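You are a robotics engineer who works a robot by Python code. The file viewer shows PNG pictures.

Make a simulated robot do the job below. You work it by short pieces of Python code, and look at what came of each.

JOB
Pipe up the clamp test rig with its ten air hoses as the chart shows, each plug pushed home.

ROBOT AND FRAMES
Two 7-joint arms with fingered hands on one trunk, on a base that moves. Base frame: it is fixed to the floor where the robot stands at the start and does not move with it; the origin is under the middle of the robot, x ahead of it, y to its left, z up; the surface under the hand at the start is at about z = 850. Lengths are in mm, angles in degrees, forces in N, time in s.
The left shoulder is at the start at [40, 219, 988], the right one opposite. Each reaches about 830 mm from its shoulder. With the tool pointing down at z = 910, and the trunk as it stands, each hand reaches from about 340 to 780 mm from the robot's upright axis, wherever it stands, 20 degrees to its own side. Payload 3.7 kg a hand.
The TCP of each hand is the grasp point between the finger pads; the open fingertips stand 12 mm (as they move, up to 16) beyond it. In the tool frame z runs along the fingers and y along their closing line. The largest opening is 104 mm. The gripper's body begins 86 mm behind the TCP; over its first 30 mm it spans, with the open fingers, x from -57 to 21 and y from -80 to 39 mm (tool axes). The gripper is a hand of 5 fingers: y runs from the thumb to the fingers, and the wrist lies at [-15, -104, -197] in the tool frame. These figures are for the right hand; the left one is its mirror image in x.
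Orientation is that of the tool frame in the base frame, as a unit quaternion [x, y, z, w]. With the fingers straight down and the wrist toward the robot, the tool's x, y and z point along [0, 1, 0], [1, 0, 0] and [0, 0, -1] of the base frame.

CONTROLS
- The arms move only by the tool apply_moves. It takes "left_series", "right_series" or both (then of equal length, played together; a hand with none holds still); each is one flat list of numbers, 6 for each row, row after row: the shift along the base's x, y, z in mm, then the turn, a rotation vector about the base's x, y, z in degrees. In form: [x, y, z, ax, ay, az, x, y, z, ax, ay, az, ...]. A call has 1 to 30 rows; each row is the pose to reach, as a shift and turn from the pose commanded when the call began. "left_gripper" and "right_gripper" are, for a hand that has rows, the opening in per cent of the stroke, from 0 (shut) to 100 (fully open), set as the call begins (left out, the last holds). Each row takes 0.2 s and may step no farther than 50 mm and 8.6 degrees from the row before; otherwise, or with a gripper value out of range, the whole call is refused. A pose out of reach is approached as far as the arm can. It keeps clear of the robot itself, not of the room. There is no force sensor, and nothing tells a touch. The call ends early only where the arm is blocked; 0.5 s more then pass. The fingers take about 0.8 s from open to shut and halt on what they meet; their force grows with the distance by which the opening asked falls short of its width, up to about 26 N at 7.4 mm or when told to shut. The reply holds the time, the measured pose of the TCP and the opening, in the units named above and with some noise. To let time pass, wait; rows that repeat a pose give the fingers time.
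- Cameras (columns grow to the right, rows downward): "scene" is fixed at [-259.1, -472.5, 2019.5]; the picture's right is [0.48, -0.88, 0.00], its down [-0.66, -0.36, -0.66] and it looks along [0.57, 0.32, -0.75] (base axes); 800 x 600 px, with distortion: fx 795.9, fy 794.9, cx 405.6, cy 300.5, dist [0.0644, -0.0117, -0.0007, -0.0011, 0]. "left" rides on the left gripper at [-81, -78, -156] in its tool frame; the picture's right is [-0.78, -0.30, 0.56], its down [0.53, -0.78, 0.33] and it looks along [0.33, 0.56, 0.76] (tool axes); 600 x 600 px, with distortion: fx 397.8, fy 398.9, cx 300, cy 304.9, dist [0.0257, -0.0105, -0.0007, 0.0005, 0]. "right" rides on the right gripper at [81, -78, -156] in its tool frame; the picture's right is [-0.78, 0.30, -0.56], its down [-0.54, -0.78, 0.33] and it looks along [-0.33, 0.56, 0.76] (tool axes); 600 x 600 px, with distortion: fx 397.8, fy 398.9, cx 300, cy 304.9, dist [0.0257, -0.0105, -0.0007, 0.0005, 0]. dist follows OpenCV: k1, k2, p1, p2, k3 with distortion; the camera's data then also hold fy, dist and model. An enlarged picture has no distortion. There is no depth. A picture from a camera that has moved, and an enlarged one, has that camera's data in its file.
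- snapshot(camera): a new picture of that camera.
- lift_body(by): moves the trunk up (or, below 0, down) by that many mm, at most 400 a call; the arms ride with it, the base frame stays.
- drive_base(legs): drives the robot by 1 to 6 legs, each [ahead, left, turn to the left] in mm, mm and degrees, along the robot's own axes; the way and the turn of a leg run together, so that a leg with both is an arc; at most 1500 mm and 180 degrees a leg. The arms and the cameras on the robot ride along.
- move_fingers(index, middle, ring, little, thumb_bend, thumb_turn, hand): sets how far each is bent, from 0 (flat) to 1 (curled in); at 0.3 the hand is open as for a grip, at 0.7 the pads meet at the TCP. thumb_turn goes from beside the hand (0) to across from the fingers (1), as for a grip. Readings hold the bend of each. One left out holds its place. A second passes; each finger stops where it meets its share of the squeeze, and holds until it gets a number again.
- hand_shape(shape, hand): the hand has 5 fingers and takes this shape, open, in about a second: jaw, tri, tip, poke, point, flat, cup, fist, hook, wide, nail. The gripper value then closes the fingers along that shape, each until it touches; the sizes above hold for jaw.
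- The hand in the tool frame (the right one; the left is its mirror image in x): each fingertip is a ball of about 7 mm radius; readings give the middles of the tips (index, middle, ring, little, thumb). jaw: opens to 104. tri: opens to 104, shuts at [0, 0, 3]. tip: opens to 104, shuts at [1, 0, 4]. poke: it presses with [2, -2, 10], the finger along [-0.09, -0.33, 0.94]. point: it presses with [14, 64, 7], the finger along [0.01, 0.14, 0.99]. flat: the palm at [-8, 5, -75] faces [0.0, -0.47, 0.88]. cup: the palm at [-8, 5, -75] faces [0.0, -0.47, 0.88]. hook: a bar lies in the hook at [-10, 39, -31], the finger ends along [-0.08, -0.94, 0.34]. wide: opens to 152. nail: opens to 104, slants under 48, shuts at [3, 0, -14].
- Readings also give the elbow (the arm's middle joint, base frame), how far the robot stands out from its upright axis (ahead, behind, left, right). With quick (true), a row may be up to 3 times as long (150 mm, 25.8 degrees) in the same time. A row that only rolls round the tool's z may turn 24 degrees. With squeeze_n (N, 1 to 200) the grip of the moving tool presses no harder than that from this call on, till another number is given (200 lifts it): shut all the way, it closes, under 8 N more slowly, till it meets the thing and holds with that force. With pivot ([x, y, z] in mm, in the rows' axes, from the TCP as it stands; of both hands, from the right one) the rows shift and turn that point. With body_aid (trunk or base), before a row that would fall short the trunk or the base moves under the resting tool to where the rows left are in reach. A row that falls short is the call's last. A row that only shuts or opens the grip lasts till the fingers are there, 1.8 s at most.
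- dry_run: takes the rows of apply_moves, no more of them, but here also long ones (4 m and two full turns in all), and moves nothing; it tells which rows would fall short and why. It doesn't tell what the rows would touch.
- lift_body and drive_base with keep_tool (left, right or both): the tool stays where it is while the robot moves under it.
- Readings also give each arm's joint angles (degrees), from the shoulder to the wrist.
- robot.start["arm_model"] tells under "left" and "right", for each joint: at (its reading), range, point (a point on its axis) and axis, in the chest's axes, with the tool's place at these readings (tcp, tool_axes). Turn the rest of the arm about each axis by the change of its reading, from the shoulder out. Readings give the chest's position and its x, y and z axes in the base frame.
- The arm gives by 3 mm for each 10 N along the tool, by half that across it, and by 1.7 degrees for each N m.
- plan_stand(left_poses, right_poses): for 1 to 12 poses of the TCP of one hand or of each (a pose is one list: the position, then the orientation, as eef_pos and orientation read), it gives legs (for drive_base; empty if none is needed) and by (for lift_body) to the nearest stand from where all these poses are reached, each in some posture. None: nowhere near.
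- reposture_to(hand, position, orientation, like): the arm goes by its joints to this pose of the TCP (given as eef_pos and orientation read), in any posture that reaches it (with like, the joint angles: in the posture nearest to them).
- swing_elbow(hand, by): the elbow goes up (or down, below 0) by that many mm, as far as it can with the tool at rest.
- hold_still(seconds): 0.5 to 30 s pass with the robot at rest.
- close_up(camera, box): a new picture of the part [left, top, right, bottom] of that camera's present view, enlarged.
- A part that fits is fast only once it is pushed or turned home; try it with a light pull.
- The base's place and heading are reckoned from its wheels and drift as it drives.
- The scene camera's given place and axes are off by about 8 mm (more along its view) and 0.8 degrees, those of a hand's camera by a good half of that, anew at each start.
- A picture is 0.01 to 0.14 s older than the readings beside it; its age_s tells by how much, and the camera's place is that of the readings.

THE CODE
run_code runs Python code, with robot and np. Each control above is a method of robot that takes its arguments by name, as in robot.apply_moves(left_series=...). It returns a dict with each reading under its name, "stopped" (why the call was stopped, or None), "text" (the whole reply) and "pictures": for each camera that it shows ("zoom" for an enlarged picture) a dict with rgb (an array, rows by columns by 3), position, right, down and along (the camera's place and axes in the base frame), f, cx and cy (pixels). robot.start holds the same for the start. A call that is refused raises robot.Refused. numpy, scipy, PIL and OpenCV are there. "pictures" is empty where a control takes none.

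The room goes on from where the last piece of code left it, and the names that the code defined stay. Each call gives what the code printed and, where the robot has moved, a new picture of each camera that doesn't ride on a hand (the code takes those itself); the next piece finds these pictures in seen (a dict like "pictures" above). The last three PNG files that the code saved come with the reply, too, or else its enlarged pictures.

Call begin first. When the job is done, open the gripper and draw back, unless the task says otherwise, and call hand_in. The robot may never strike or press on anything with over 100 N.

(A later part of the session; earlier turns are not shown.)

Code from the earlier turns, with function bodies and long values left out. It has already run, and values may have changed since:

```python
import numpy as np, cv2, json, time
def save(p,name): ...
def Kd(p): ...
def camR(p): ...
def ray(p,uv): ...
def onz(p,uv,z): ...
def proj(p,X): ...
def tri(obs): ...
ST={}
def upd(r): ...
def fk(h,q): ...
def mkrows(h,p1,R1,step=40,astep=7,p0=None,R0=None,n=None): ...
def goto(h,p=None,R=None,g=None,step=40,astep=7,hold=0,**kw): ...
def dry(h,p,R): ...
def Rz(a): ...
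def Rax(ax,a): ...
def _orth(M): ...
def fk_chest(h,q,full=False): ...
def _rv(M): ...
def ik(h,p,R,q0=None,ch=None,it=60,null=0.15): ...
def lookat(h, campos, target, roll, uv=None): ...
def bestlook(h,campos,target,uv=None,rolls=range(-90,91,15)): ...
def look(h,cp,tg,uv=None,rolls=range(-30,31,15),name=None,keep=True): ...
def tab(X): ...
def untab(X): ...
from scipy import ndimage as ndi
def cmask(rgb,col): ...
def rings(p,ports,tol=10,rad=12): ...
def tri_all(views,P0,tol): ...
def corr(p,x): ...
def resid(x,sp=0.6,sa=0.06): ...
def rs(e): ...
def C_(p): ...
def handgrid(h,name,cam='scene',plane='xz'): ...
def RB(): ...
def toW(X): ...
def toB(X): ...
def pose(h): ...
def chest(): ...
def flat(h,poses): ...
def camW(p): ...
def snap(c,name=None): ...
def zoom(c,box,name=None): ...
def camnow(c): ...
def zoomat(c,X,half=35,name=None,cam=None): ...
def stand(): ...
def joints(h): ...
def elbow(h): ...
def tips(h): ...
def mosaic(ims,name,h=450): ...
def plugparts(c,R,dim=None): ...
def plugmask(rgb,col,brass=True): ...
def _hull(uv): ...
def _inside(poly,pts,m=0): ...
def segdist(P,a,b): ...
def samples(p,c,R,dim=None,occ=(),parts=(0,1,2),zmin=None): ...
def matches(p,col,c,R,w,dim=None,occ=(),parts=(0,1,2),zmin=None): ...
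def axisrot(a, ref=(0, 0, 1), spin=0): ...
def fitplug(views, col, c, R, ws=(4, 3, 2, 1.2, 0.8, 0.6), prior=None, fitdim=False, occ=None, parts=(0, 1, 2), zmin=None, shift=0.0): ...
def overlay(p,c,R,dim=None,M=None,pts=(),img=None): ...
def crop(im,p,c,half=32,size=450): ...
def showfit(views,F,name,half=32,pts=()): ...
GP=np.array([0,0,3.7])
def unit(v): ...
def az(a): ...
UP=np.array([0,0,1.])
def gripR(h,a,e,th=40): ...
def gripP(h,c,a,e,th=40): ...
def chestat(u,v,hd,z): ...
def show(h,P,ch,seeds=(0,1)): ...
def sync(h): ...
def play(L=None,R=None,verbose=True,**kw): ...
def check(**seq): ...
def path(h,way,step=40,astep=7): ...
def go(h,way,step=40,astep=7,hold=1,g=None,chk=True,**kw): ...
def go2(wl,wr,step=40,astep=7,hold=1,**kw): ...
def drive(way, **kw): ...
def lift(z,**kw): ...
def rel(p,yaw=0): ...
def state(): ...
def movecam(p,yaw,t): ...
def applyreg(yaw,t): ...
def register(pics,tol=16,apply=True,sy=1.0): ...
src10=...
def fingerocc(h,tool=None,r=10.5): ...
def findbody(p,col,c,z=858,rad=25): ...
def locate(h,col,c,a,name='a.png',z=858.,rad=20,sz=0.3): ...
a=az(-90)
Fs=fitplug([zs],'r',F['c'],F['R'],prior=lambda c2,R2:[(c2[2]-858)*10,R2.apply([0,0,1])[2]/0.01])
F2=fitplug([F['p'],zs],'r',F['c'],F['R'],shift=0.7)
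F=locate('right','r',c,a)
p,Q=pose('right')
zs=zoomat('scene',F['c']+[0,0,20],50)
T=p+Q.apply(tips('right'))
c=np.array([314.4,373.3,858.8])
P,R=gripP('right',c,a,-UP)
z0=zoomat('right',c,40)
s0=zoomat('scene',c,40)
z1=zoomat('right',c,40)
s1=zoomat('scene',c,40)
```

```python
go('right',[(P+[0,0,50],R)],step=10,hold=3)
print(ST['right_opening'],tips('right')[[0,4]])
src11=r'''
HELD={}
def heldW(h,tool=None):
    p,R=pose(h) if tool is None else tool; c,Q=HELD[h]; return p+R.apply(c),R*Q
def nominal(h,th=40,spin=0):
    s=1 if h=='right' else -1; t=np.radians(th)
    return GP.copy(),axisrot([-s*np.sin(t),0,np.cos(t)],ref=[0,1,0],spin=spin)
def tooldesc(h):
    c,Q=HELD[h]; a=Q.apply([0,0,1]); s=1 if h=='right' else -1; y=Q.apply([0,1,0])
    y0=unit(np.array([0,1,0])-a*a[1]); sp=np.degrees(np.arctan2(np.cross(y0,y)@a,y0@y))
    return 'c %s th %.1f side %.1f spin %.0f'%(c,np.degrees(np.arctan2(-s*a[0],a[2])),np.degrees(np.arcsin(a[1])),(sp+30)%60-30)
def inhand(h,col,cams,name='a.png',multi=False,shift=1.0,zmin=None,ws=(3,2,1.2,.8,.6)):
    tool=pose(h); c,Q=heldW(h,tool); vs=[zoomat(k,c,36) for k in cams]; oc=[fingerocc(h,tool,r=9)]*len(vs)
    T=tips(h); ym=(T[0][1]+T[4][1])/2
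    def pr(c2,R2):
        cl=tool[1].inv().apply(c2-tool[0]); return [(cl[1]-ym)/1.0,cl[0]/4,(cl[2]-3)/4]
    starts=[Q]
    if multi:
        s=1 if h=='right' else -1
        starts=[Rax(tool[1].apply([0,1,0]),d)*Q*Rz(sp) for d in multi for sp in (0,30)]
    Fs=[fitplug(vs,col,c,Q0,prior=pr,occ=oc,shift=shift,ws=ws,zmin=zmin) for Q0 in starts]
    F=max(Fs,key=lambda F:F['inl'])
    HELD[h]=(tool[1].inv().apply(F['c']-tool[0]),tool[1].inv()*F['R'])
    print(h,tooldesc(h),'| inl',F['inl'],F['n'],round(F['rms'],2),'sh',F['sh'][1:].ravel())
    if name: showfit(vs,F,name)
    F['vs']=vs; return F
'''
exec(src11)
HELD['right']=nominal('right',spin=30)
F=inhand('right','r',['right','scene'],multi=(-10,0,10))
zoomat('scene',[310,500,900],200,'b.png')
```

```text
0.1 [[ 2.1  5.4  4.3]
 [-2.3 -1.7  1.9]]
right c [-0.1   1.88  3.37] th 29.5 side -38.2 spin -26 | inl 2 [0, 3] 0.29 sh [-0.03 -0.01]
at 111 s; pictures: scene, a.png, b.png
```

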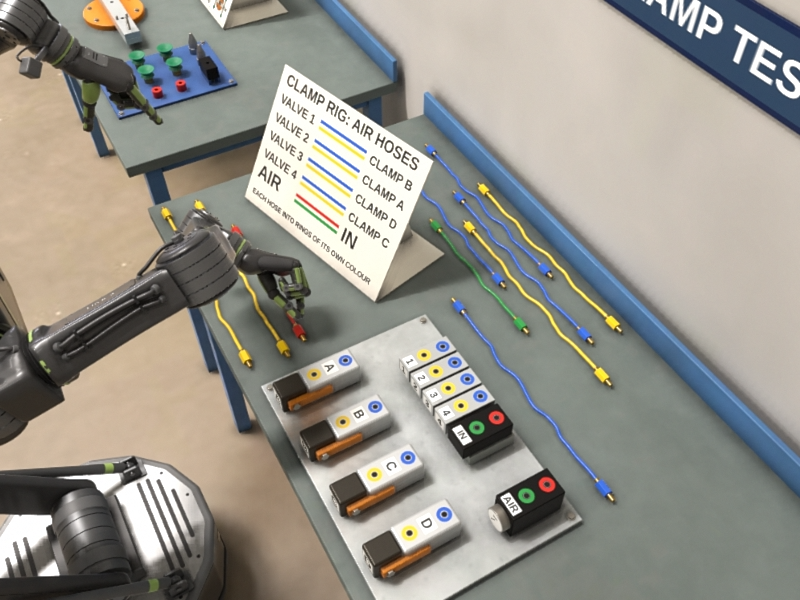

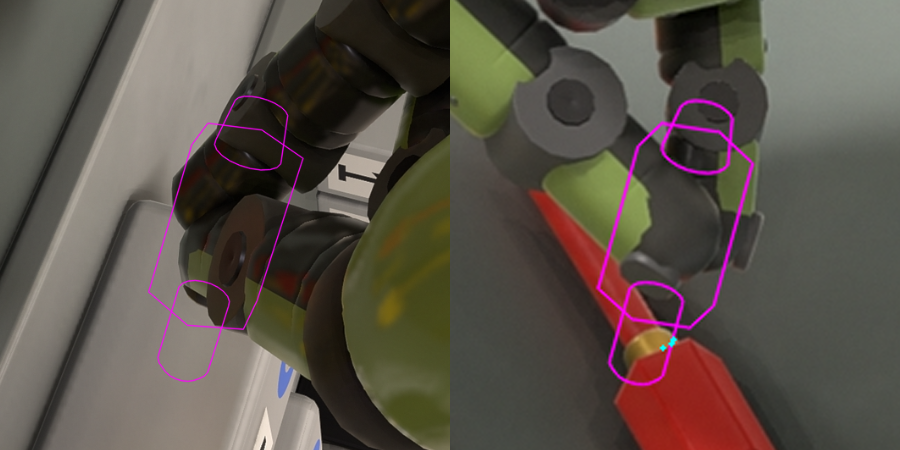

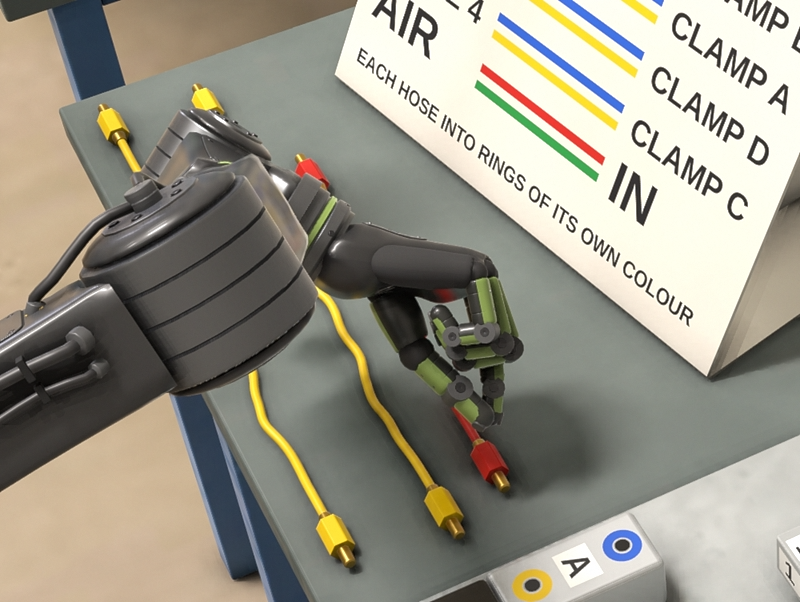

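```python
c0=np.array([314.4,373.3,858.]); Q0=axisrot([0,-1,0])
for (zz,ss,nm) in ((z0,s0,'a.png'),(z1,s1,'b.png')):
    F=fitplug([zz,ss],'r',c0,Q0,shift=1.0,ws=(3,2,1.2,.8,.6))
    p,Q=zz['tool']; y=F['R'].apply([0,1,0])
    print(F['c'],F['a'],y,'in tool',Q.inv().apply(F['c']-p),'rel GP',F['c']-p-Q.apply(GP),F['inl'],F['n'],F['sh'])
    T=np.array([[0.7,12.8,3.3],[-0.2,-9.9,2.3]]) if zz is z1 else np.array([[0,24,4.],[0,-24,3]])
    showfit([zz,ss],F,nm,pts=p+Q.apply(T))
```

```text
[314.85 373.93 856.64] [-0.   -1.   -0.03] [-0.05 -0.03  1.  ] in tool [ 2.11 -0.28  5.37] rel GP [-0.29  0.07 -2.69] 119 [71, 99] [[ 0.    0.  ]
 [-0.4   0.62]]
[316.37 375.13 857.4 ] [ 0.03 -1.   -0.03] [ 0.07 -0.03  1.  ] in tool [3.88 2.13 4.7 ] rel GP [ 2.12  1.73 -3.62] 95 [52, 75] [[ 0.    0.  ]
 [-0.73 -0.09]]
at 111 s; pictures: a.png, b.png
```

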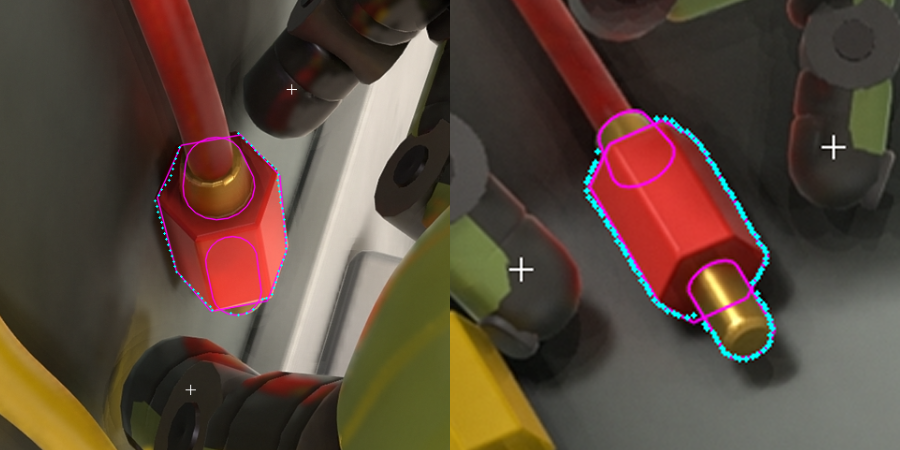

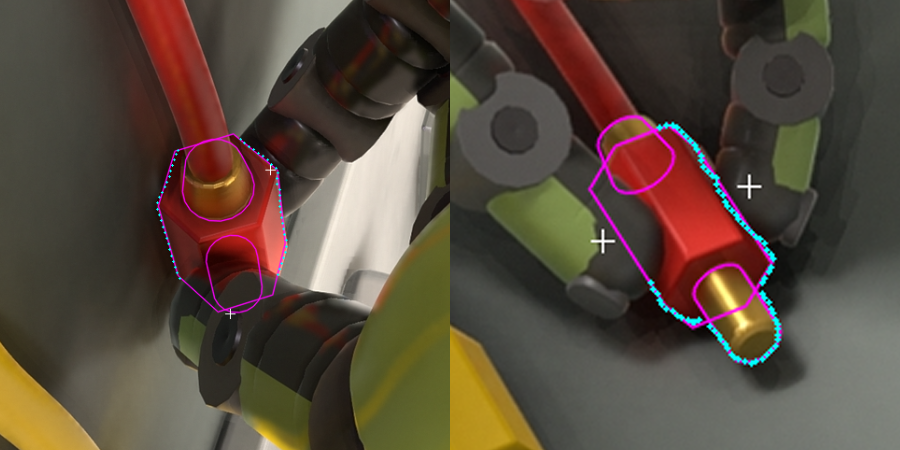

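```python
go('right',[(None,None)],g=30,hold=4)
zs=zoomat('scene',c0,40); Fs=fitplug([zs],'r',c0,Q0,prior=lambda c2,R2:[(c2[2]-857.2)*10,R2.apply([0,0,1])[2]/0.01]); print(Fs['c'],Fs['a'],Fs['inl'],Fs['R'].apply([0,1,0]))
c=Fs['c'].copy(); c[0]-=0.6; a=unit(Fs['a']*[1,1,0])
for dz in (6,2,0,-1.5,-3):
    P,R=gripP('right',c+[0,0,dz],a,-UP)
    go('right',[(P,R)],step=10,hold=2)
    print(dz,pose('right')[0]-P,tips('right')[[0,4]].ravel())
z0=zoomat('right',c,40); s0=zoomat('scene',c,40)
F=fitplug([z0,s0],'r',c,Fs['R'],shift=1.0,ws=(3,2,1.2,.8,.6)); p,Q=z0['tool']; print(F['c'],'rel GP',F['c']-p-Q.apply(GP))
showfit([z0,s0],F,'a.png',half=40,pts=p+Q.apply(tips('right')[[0,4]]))
```

```text
[316.17 376.92 857.2 ] [-0.01 -1.   -0.01] 61 [-0.2  -0.    0.98]
6 [ 1.72 -1.07  0.22] [  0.2  23.1   4.2  -0.1 -23.1   3.2]
2 [0.73 0.67 0.02] [  0.2  23.1   4.2  -0.1 -23.1   3.2]
0 [1.32 1.05 1.32] [  0.2  23.1   4.2  -1.2 -22.2   3.7]
-1.5 [1.33 0.1  0.62] [ -0.2  22.5   2.2  -0.9 -22.7   2.9]
-3 [0.92 0.91 3.02] [ -0.2  18.7   2.8  -0.9 -23.    3.4]
[317.04 378.07 856.67] rel GP [ 0.55  0.25 -0.57]
at 119 s; pictures: scene, a.png
```

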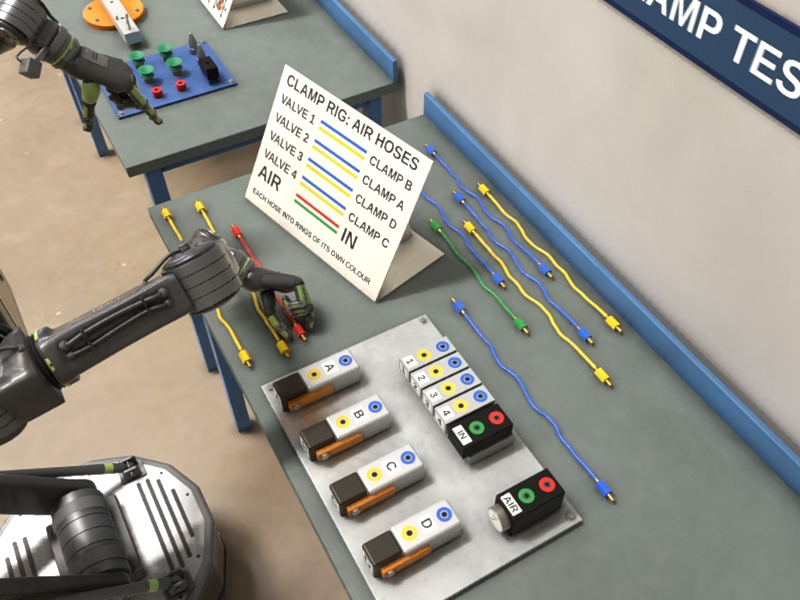

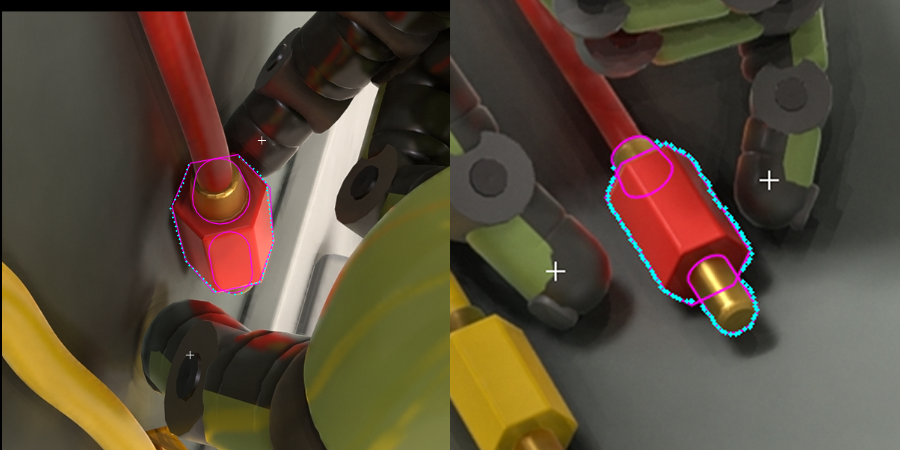

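```python
P,R=gripP('right',c+[0,0,-2],a,-UP)
go('right',[(P,R)],hold=0)
go('right',[(P,R)],hold=5,g=0,squeeze_n=8)
print(pose('right')[0]-P,ST['right_opening'],tips('right')[[0,4]].ravel())
HELD['right']=nominal('right',spin=30)
F=inhand('right','r',['right','scene'],name='a.png',multi=(0,))
go('right',[(P+[0,0,14],R)],step=4,hold=3)
print(pose('right')[0]-P,ST['right_opening'],tips('right')[[0,4]].ravel())
F=inhand('right','r',['right','scene'],name='b.png',multi=(0,))
```

```text
[2.14 0.5  2.62] 18.1 [ -0.4  15.8   3.9  -0.7 -12.1   2. ]
right c [0.65 2.12 4.19] th 39.0 side 0.7 spin -28 | inl 70 [34, 54] 0.22 sh [-0.51  0.29]
[ 0.69 -1.86 14.22] 19.1 [  0.3  15.1   3.9   0.7 -13.8   1.9]
right c [1.7  1.48 4.14] th 42.3 side 1.5 spin -25 | inl 76 [34, 56] 0.21 sh [-0.47  0.17]
at 122 s; pictures: scene, a.png, b.png
```

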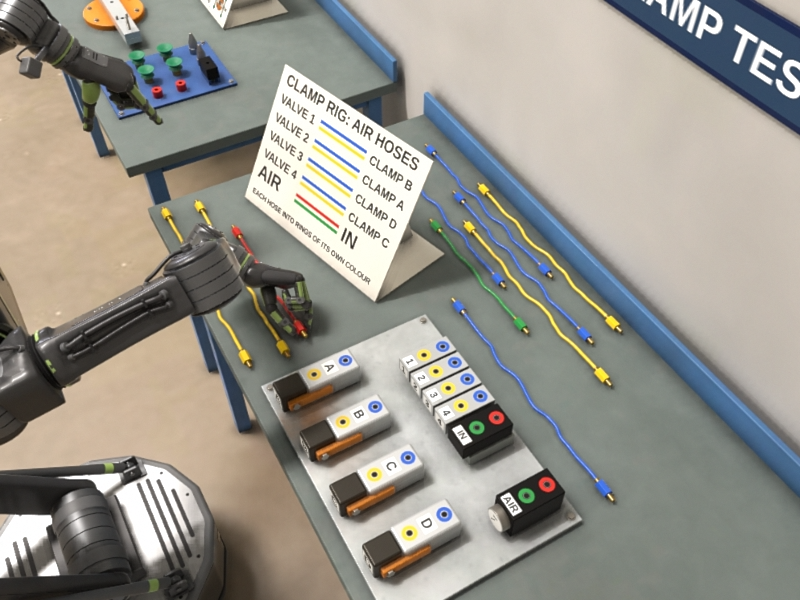

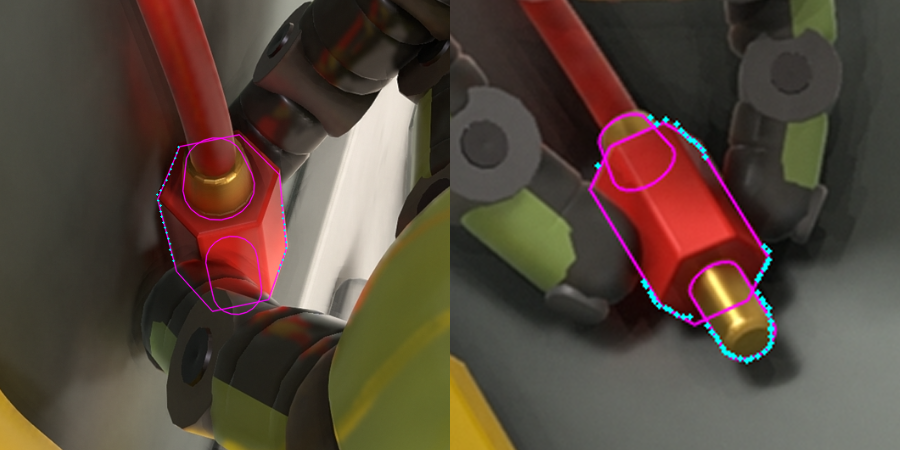

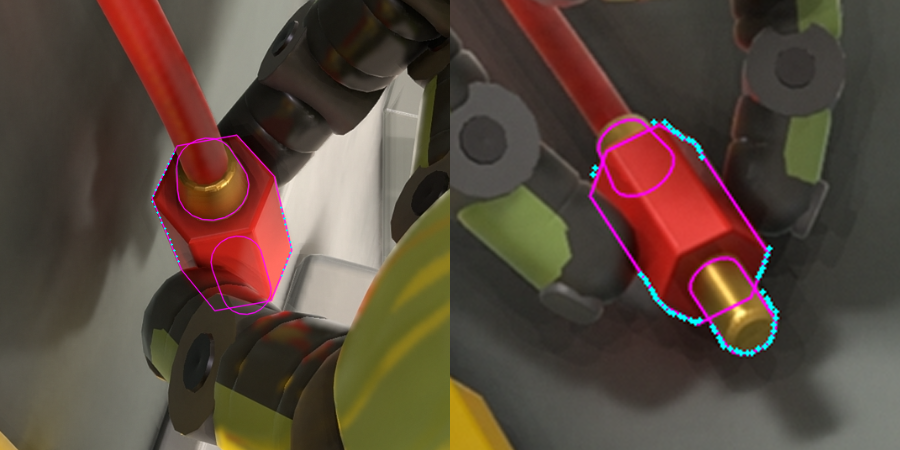

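```python
upd(robot.hold_still(seconds=8))
print(ST['right_opening'],tips('right')[[0,4]].ravel()); F=inhand('right','r',['right','scene'],name=None)
for sq in (12,16):
    go('right',[(None,None)],hold=8,g=0,squeeze_n=sq)
    print(sq,ST['right_opening'],tips('right')[[0,4]].ravel()); F=inhand('right','r',['right','scene'],name='a.png')
    upd(robot.hold_still(seconds=5))
    print(sq,ST['right_opening'],tips('right')[[0,4]].ravel()); F=inhand('right','r',['right','scene'],name='b.png')
```

```text
17.3 [ -0.2  15.9   3.2   0.2 -12.6   2. ]
right c [1.59 2.22 4.51] th 43.3 side -1.2 spin -26 | inl 71 [34, 57] 0.22 sh [-0.42  0.21]
12 15.6 [  0.8  13.7   3.8   0.2 -12.6   2. ]
right c [1.61 1.42 4.77] th 43.4 side 1.1 spin -25 | inl 66 [31, 50] 0.21 sh [-0.54  0.09]
12 15.6 [  0.8  13.7   3.8   0.8 -13.4   2.6]
right c [2.43 1.3  4.36] th 42.9 side -1.0 spin -21 | inl 66 [34, 50] 0.22 sh [-0.68 -0.05]
16 15.9 [  0.8  13.7   3.8   0.7 -11.7   1.5]
right c [2.06 1.84 4.54] th 43.4 side 0.7 spin -24 | inl 68 [30, 50] 0.21 sh [-0.53 -0.01]
16 13.3 [  0.8  13.7   3.8   0.1 -12.    2.6]
right c [2.15 1.74 4.75] th 43.5 side 0.8 spin -21 | inl 59 [30, 49] 0.24 sh [-0.58 -0.16]
at 144 s; pictures: scene, a.png, b.png
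```

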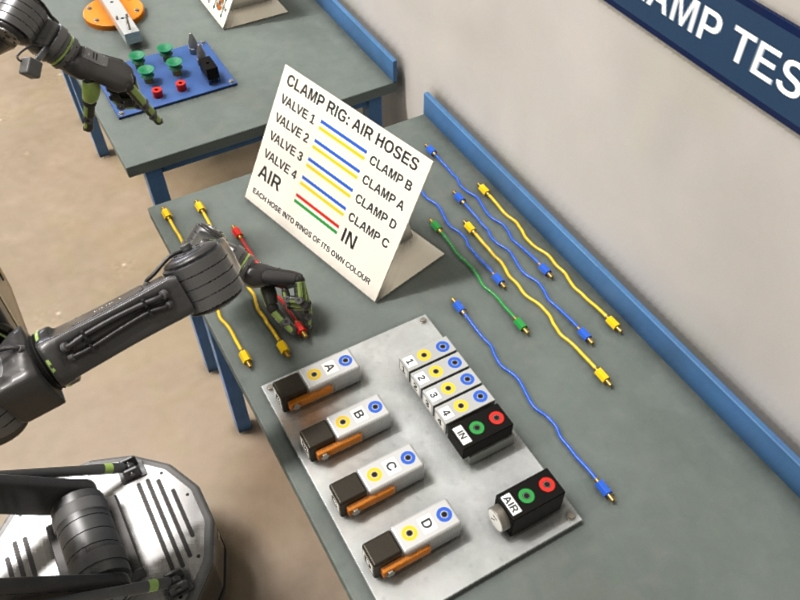

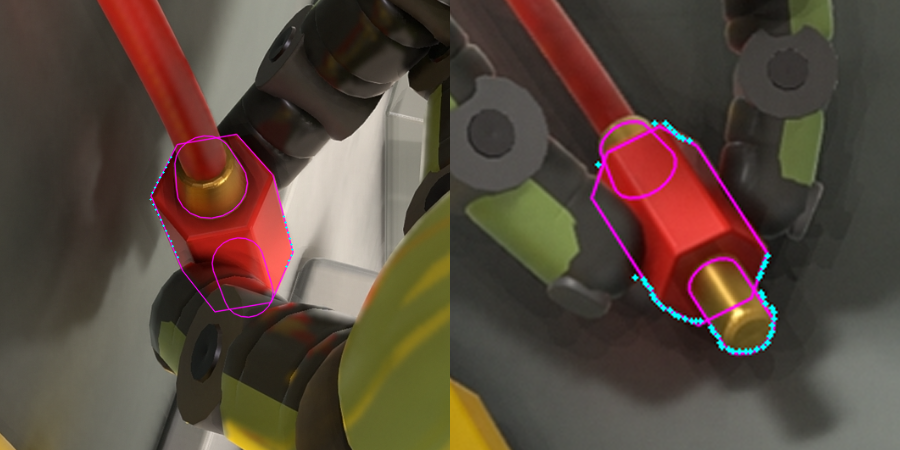

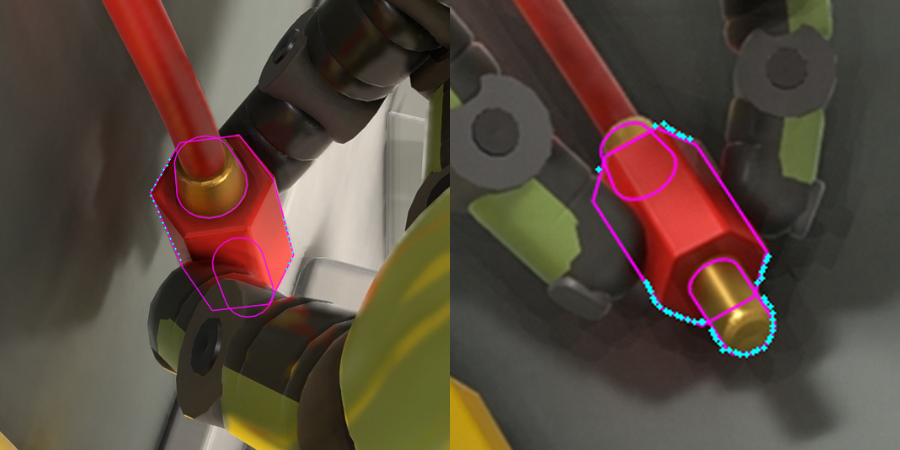

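```python
go('right',[(None,None)],hold=3,g=0,squeeze_n=12)
w=[gripP('right',[316,390,900],a,-UP),gripP('right',[316,410,950],Rax([1,0,0],45).apply(a),Rax([1,0,0],45).apply(-UP))]
print(Rax([1,0,0],45).apply(a))
go('right',w,step=15,astep=5,hold=2)
F=inhand('right','r',['right','scene'],name='a.png',multi=(0,10))
zoomat('scene',[310,500,900],200,'b.png'); snap('left','c.png')
```

```text
[-0.01 -0.71 -0.71]
right c [ 0.   -0.35  3.  ] th 43.5 side 0.8 spin -21 | inl 0 [0, 0] 9 sh [0. 0.]
at 149 s; pictures: scene, a.png, b.png, c.png
```

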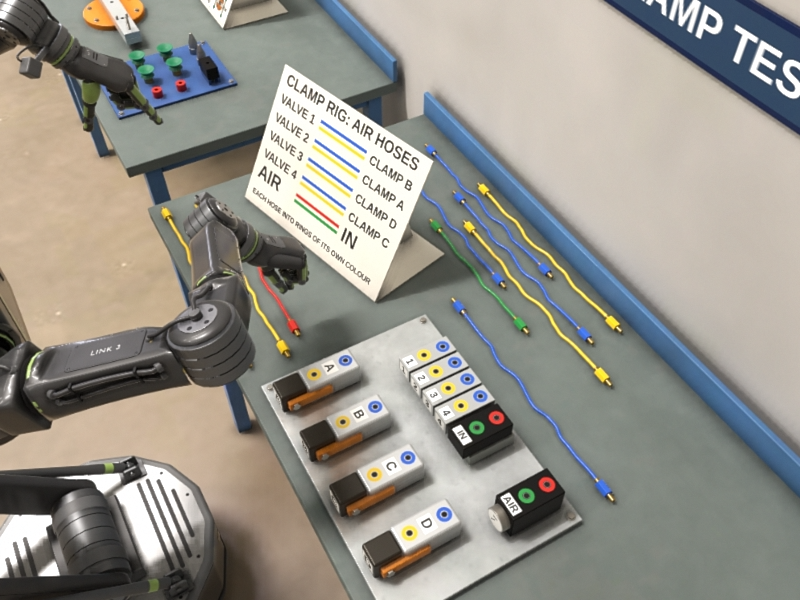

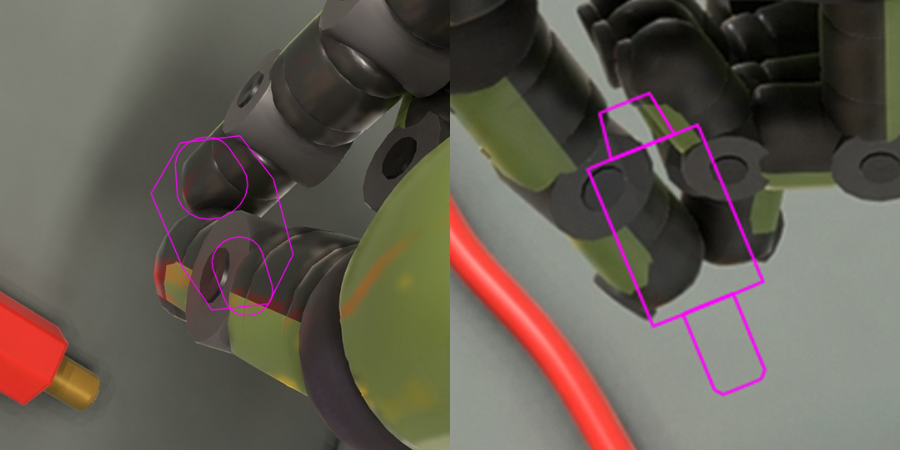

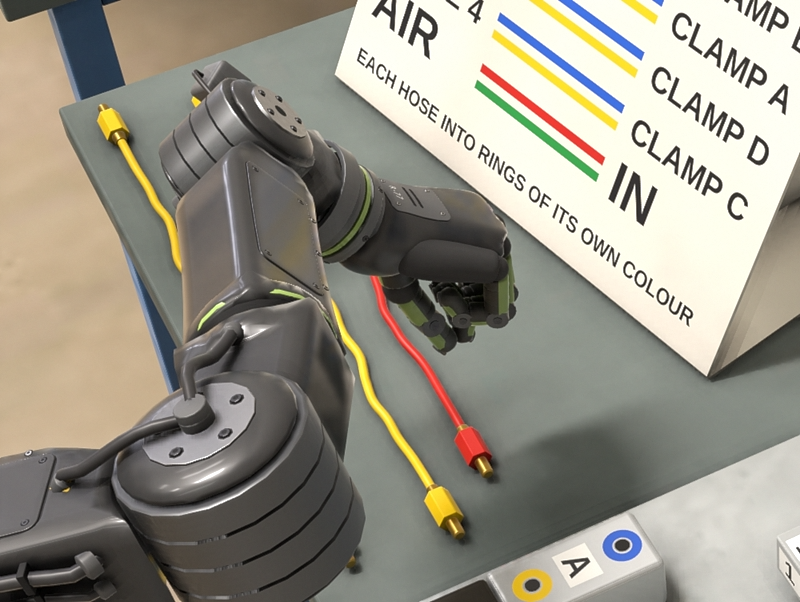

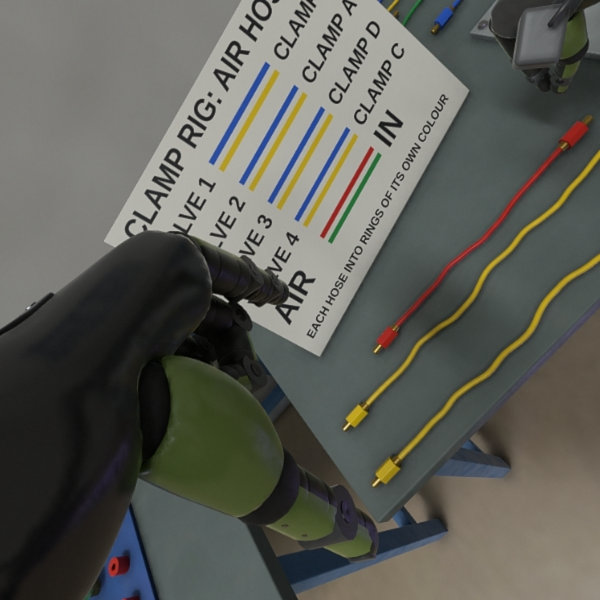

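```python
go('right',[(None,None)],g=60,hold=3,squeeze_n=200)
def locate2(cams,col,c,a,name='a.png',rad=25,z=857.2,occ=None):
    c=np.array(c,float); vs=[zoomat(k,c,40) for k in cams]
    Xs=[X for X in (findbody(p,col,c,z,rad) for p in vs) if X is not None]
    if not Xs: print('body not found'); Xs=[c]
    pr=lambda c2,R2:[(c2[2]-z)/0.3,R2.apply([0,0,1])[2]/0.01]
    oc=[[] if occ is None else fingerocc(occ)]*len(vs)
    Fs=[fitplug(vs,col,Xs[0],axisrot(a,spin=s),prior=pr,occ=oc,ws=(4,3,2,1.2,.8,.6),shift=1.0) for s in (0,30)]
    F=max(Fs,key=lambda F:F['inl']); showfit(vs,F,name,half=36)
    y=F['R'].apply([0,1,0]); sp=np.degrees(np.arctan2(np.cross(UP,y)@F['a'],y@UP))
    print('plug',F['c'],'az',round(np.degrees(np.arctan2(F['a'][1],F['a'][0])),1),'spin',round((sp+30)%60-30),'inl',F['inl'],F['n'],round(F['rms'],2),'sh',F['sh'][1:].ravel())
    F['vs']=vs; return F
F=locate2(['right','scene','left'],'r',[313,390,857],az(-90))
F1=locate2(['left','right'],'r',[310,690,857],az(90),name='b.png') if False else None
```

```text
plug [311.36 393.72 857.25] az -91.3 spin 3 inl 321 [118, 95, 130] 0.14 sh [-0.38 -0.07 -0.08 -4.56]
at 151 s; pictures: scene, a.png
```

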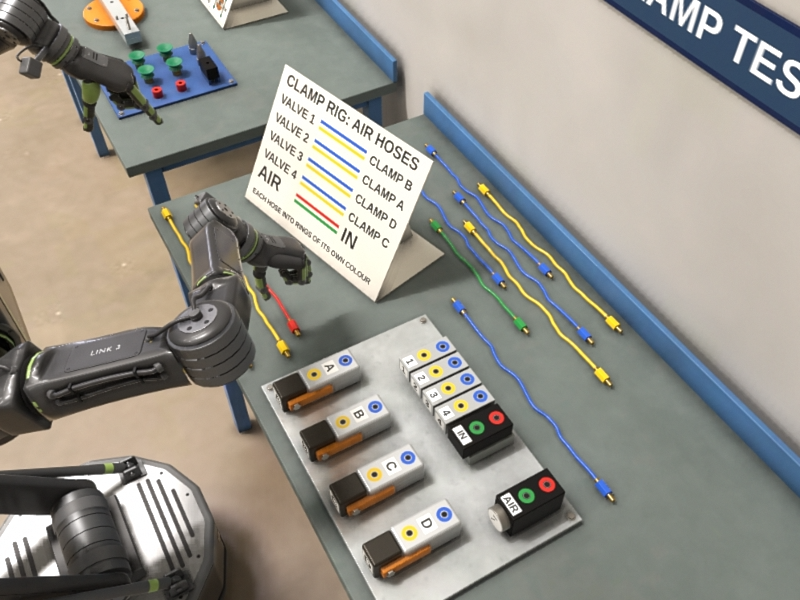

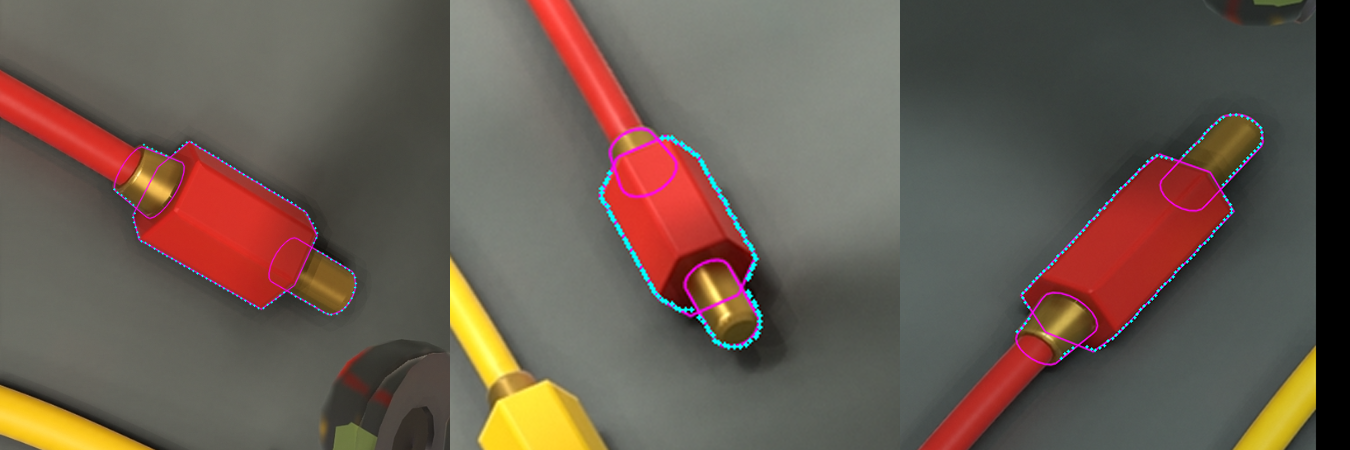

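```python
c=F['c'].copy(); a=unit(F['a']*[1,1,0])
def held_report(h,col,cams,name=None,**kw):
    F=inhand(h,col,cams,name=name,**kw); c,Q=HELD[h]; a=Q.apply([0,0,1]); T=tips(h); m=(T[0]+T[4])/2
    e=unit(np.cross([0,1,0],a))*(1 if h=='right' else -1)
    print('    off e %.1f along %.1f open %.1f'%((c-m)@e,(c-m)@a,ST[h+'_opening']),T[[0,4]].ravel()); return F
P,R=gripP('right',c+[0,0,30],a,-UP)
go('right',[(P,R)],g=28,hold=2)
P,R=gripP('right',c+[-0.7,0,-2.5],a,-UP)
go('right',[(P,R)],step=8,hold=1)
go('right',[(P,R)],hold=5,g=0,squeeze_n=8)
HELD['right']=nominal('right',spin=30)
F=held_report('right','r',['right','scene'])
for dz,dv in ((8,0),(18,1),(30,2),(45,5),(60,9)):
    go('right',[(P+[0,dv,dz],R)],step=4,hold=2); print(dz)
    F=held_report('right','r',['right','scene'],name='a.png')
    if ST['right_opening']<8: break
zoomat('scene',[310,500,900],200,'b.png'); snap('left','c.png')
```

```text
right c [0.93 1.28 4.62] th 38.9 side 1.2 spin -23 | inl 68 [34, 54] 0.22 sh [-0.36  0.36]
    off e 0.7 along -0.2 open 7.1 [  0.3  13.8   5.1   0.1 -13.1   3.6]
8
right c [ 1.75 -0.77  3.59] th 39.7 side -0.2 spin -20 | inl 60 [27, 48] 0.23 sh [-0.47 -0.28]
    off e 1.0 along -1.6 open 5.7 [ -0.5  12.3   5.5   0.5 -13.5   2.9]
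at 157 s; pictures: scene, a.png, b.png, c.png
```

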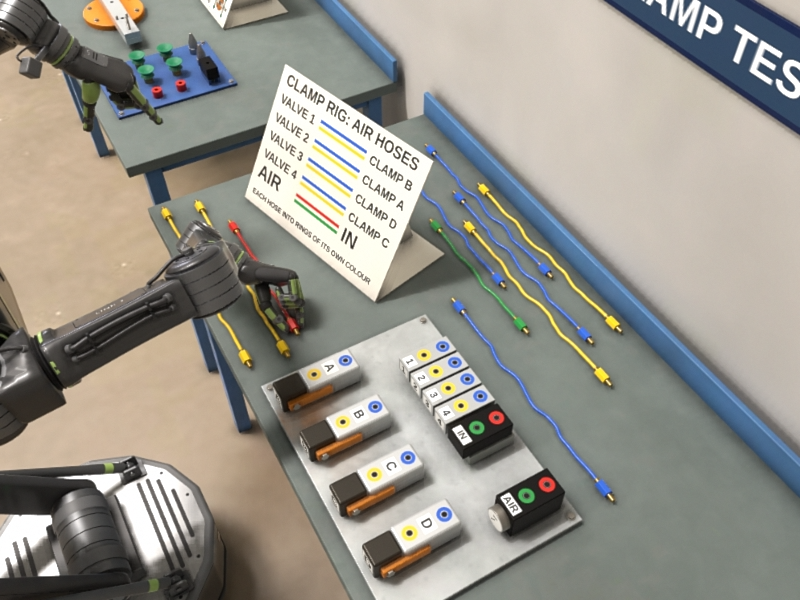

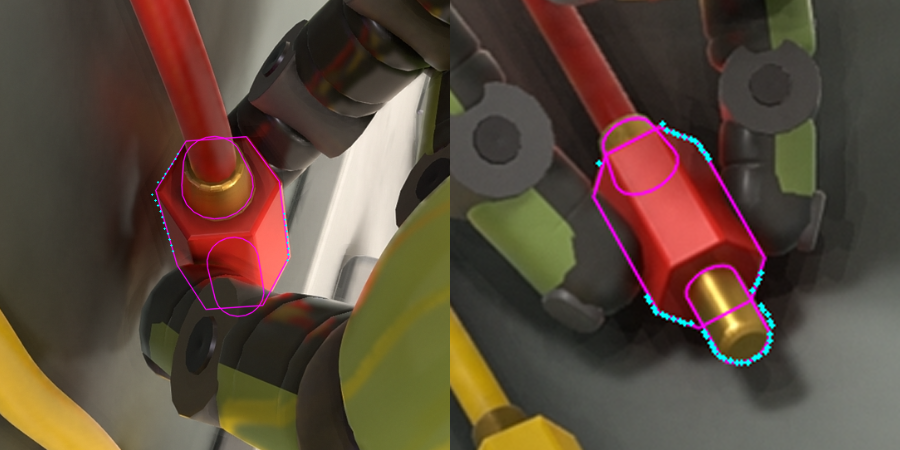

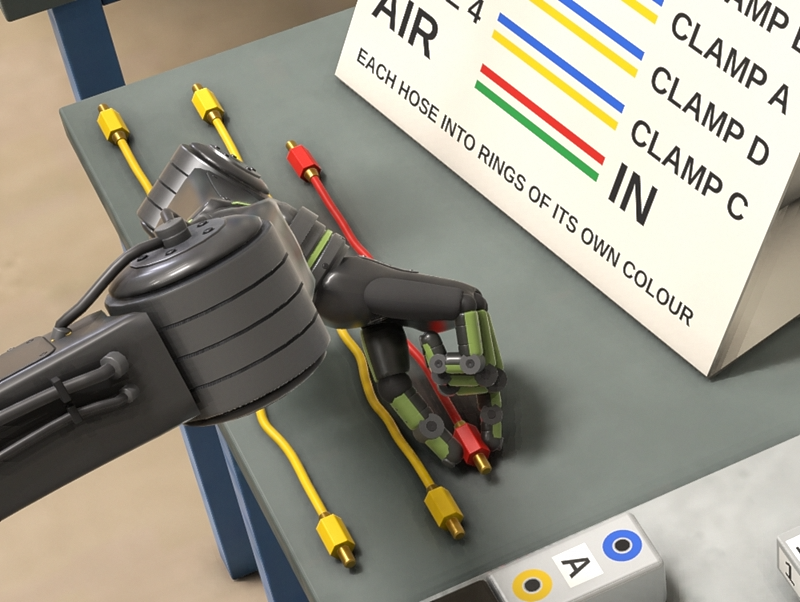

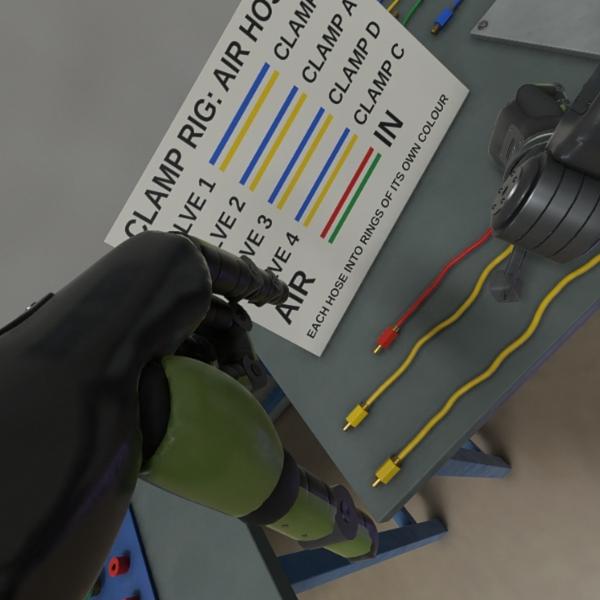

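```python
def gap(h): T=tips(h); return float(np.linalg.norm(T[0]-T[4]))
for dz,dv in ((18,0),(30,0),(45,0),(60,0),(80,0)):
    go('right',[(P+[0,dv,dz],R)],step=4,hold=2); print(dz)
    F=held_report('right','r',['right','scene'],name='a.png')
    if gap('right')<18: break
zoomat('scene',[310,500,900],200,'b.png'); snap('left','c.png')
```

```text
18
right c [ 2.31 -0.72  5.39] th 40.6 side -0.0 spin -21 | inl 62 [25, 51] 0.22 sh [-0.59  0.38]
    off e 2.5 along -0.6 open 5.4 [ -0.5  12.3   5.5   0.5 -13.5   2.9]
30
right c [0.85 0.93 5.15] th 40.7 side 1.0 spin -19 | inl 74 [30, 51] 0.15 sh [-0.3  -0.43]
    off e 1.3 along 0.2 open 5.4 [ -0.5  12.3   5.5   0.5 -13.5   2.9]
45
right c [0.72 0.07 3.84] th 42.3 side 0.5 spin -19 | inl 67 [28, 47] 0.15 sh [ 0.45 -0.91]
    off e 0.3 along -0.7 open 5.4 [ -0.5  12.3   5.5   0.5 -13.5   2.9]
60
right c [ 0.99 -0.61  4.16] th 43.0 side 0.5 spin -18 | inl 59 [23, 46] 0.19 sh [-0.47  0.72]
    off e 0.7 along -0.7 open 5.4 [ -0.5  12.3   5.5   0.5 -13.5   2.9]
80
right c [2.28 0.13 4.16] th 44.9 side 0.3 spin -15 | inl 59 [29, 44] 0.21 sh [-0.22 -0.11]
    off e 1.6 along -1.6 open 5.4 [ -0.5  12.3   5.5   0.5 -13.5   2.9]
at 173 s; pictures: scene, a.png, b.png, c.png
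```

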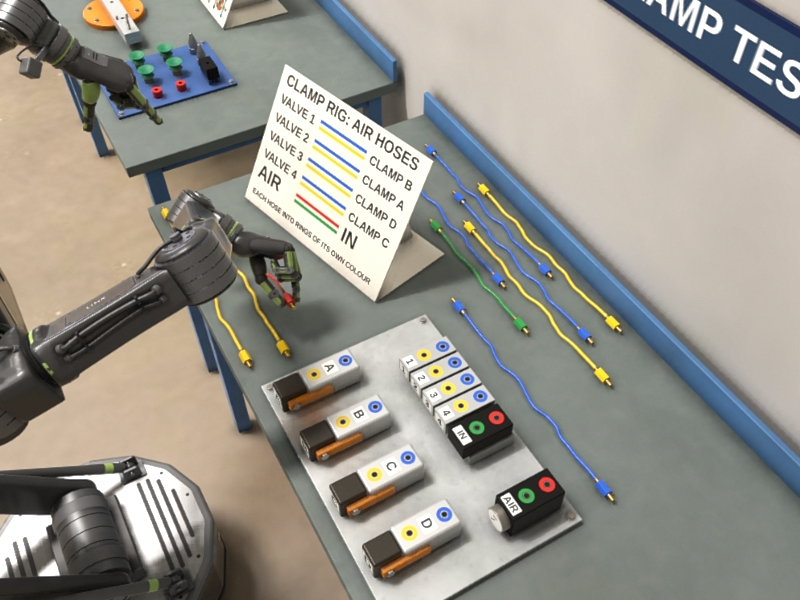

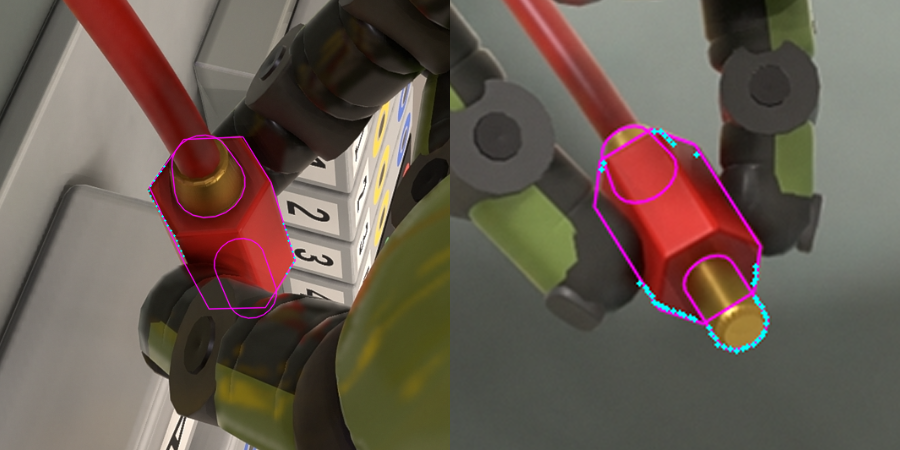

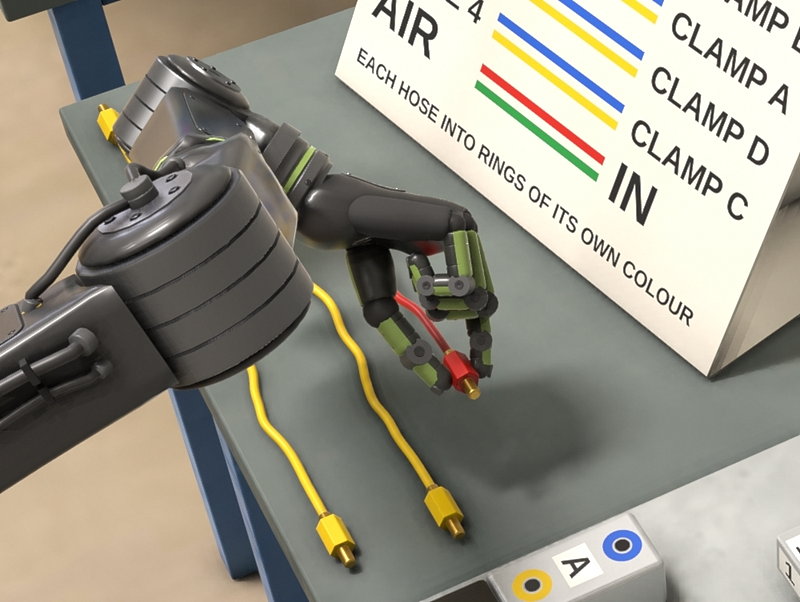

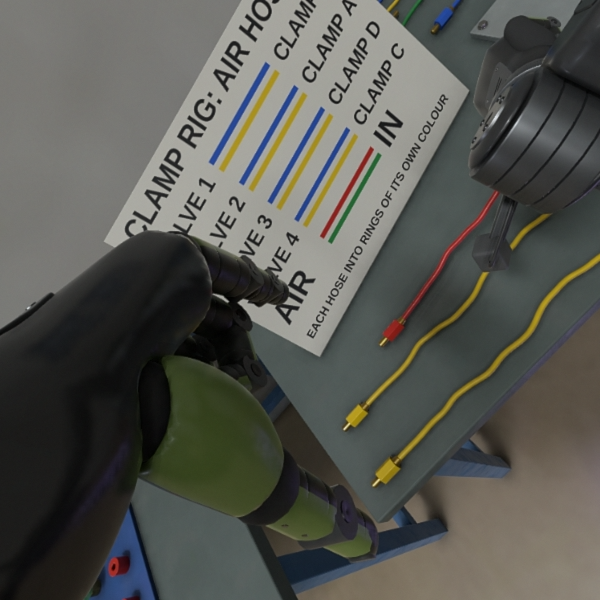

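```python
go('right',[(None,None)],hold=4,g=0,squeeze_n=14); print(ST['clock'])
F=held_report('right','r',['right','scene'])
c1=c+[0,0,80]
for ang in (15,30,45,60):
    Q=Rax(np.cross(a,-UP),ang)
    go('right',[gripP('right',c1+[0,ang*0.2,ang*0.3],Q.apply(a),Q.apply(-UP))],step=10,astep=5,hold=1); print(ang,ST['clock'])
    F=held_report('right','r',['right','scene'],name='a.png',multi=(0,-8))
    if gap('right')<18: break
zoomat('scene',[310,500,900],200,'b.png'); snap('left','c.png')
```

```text
173.7
right c [2.1  0.17 3.53] th 46.9 side 2.6 spin -17 | inl 65 [29, 40] 0.15 sh [-0.57 -0.15]
    off e 1.2 along -2.1 open 7.2 [  0.7  11.5   5.2  -1.2 -13.5   3.1]
15 175.5
right c [-0.09  0.86  3.81] th 49.1 side -1.1 spin -17 | inl 72 [29, 50] 0.17 sh [-0.54 -0.06]
    off e -0.6 along -0.0 open 7.9 [  0.7  11.5   5.2  -0.1 -12.8   3.3]
30 177.6
right c [1.24 0.86 2.22] th 52.2 side -0.5 spin -16 | inl 78 [29, 60] 0.19 sh [ 0.02 -0.6 ]
    off e -1.0 along -2.0 open 7.9 [  0.7  11.5   5.2  -0.1 -12.8   3.3]
45 179.6
right c [1.34 0.65 3.59] th 54.7 side -0.2 spin -15 | inl 75 [28, 55] 0.18 sh [-0.73 -0.36]
    off e 0.1 along -1.2 open 8.0 [  0.7  11.5   5.2  -0.1 -12.8   3.3]
60 185.5
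right c [0.57 0.43 4.94] th 59.7 side -1.6 spin -12 | inl 68 [28, 46] 0.16 sh [-0.8  -0.04]
    off e 0.7 along 0.1 open 8.0 [  0.7  11.5   5.2  -0.1 -12.8   3.3]
at 191 s; pictures: scene, a.png, b.png, c.png
```

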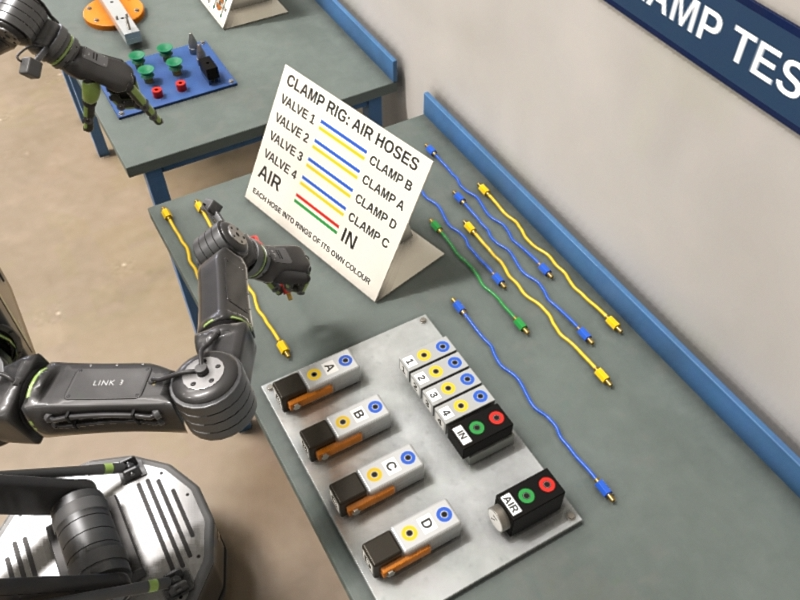

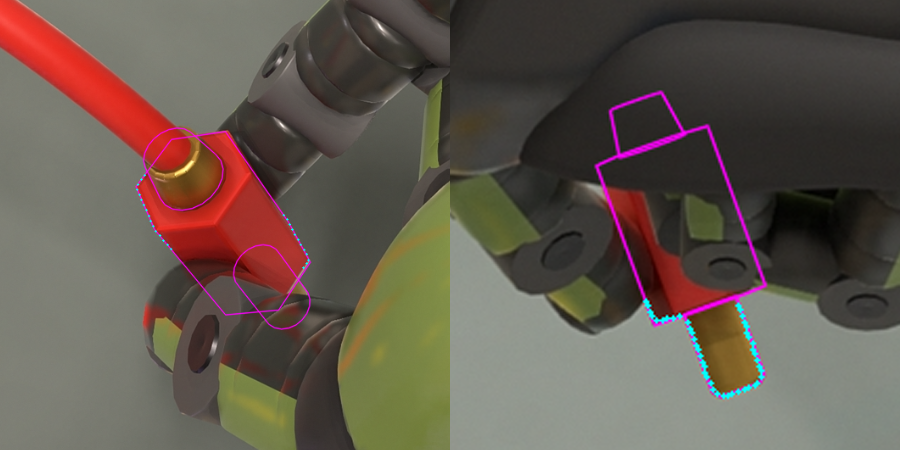

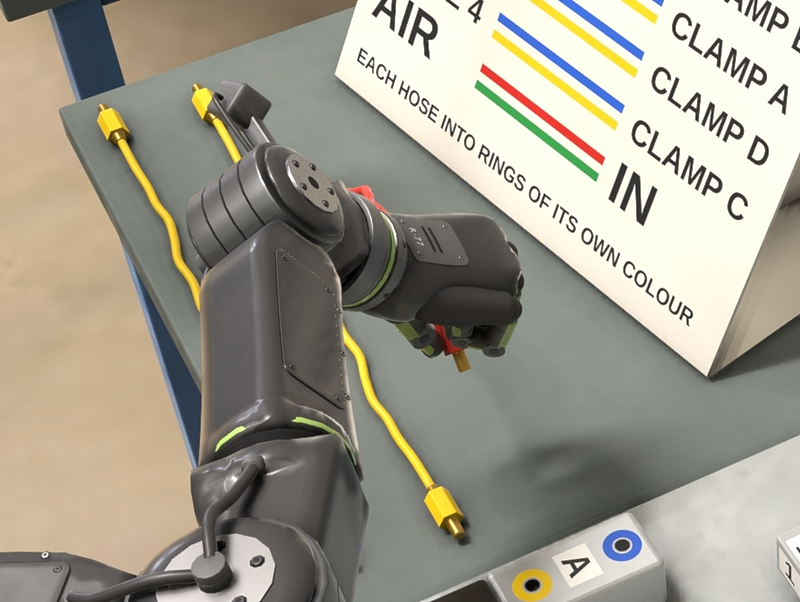

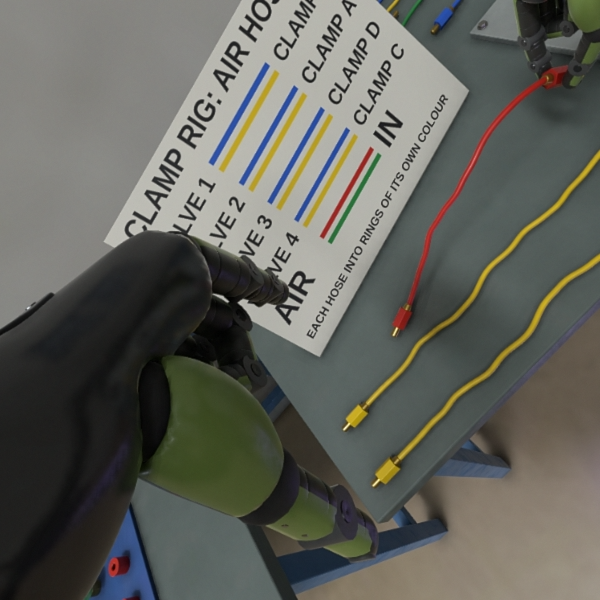

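```python
Q=Rax(np.cross(a,-UP),45)
go('right',[gripP('right',[311,395,890],Q.apply(a),Q.apply(-UP))],step=10,astep=5,hold=1); print(ST['clock'])
F=held_report('right','r',['right','scene'],name='b.png',multi=(0,-8))
pl=snap('left','c.png')
X=findbody(zoomat('left',[310,700,857],60),'r',np.array([310,700,857.]),857.2,50); print(X)
FL=locate2(['left','scene'],'r',X,az(90))
```

```text
196.6
right c [ 1.03 -0.02  2.75] th 62.1 side -1.1 spin -11 | inl 77 [30, 51] 0.14 sh [-0.53 -0.1 ]
    off e -1.0 along -1.4 open 8.0 [  0.7  11.5   5.2  -0.1 -12.8   3.3]
[312.2  691.23 857.2 ]
plug [313.37 690.22 857.1 ] az 127.3 spin -19 inl 51 [30, 53] 0.31 sh [-1.56 -0.01]
at 197 s; pictures: scene, b.png, c.png, a.png
```

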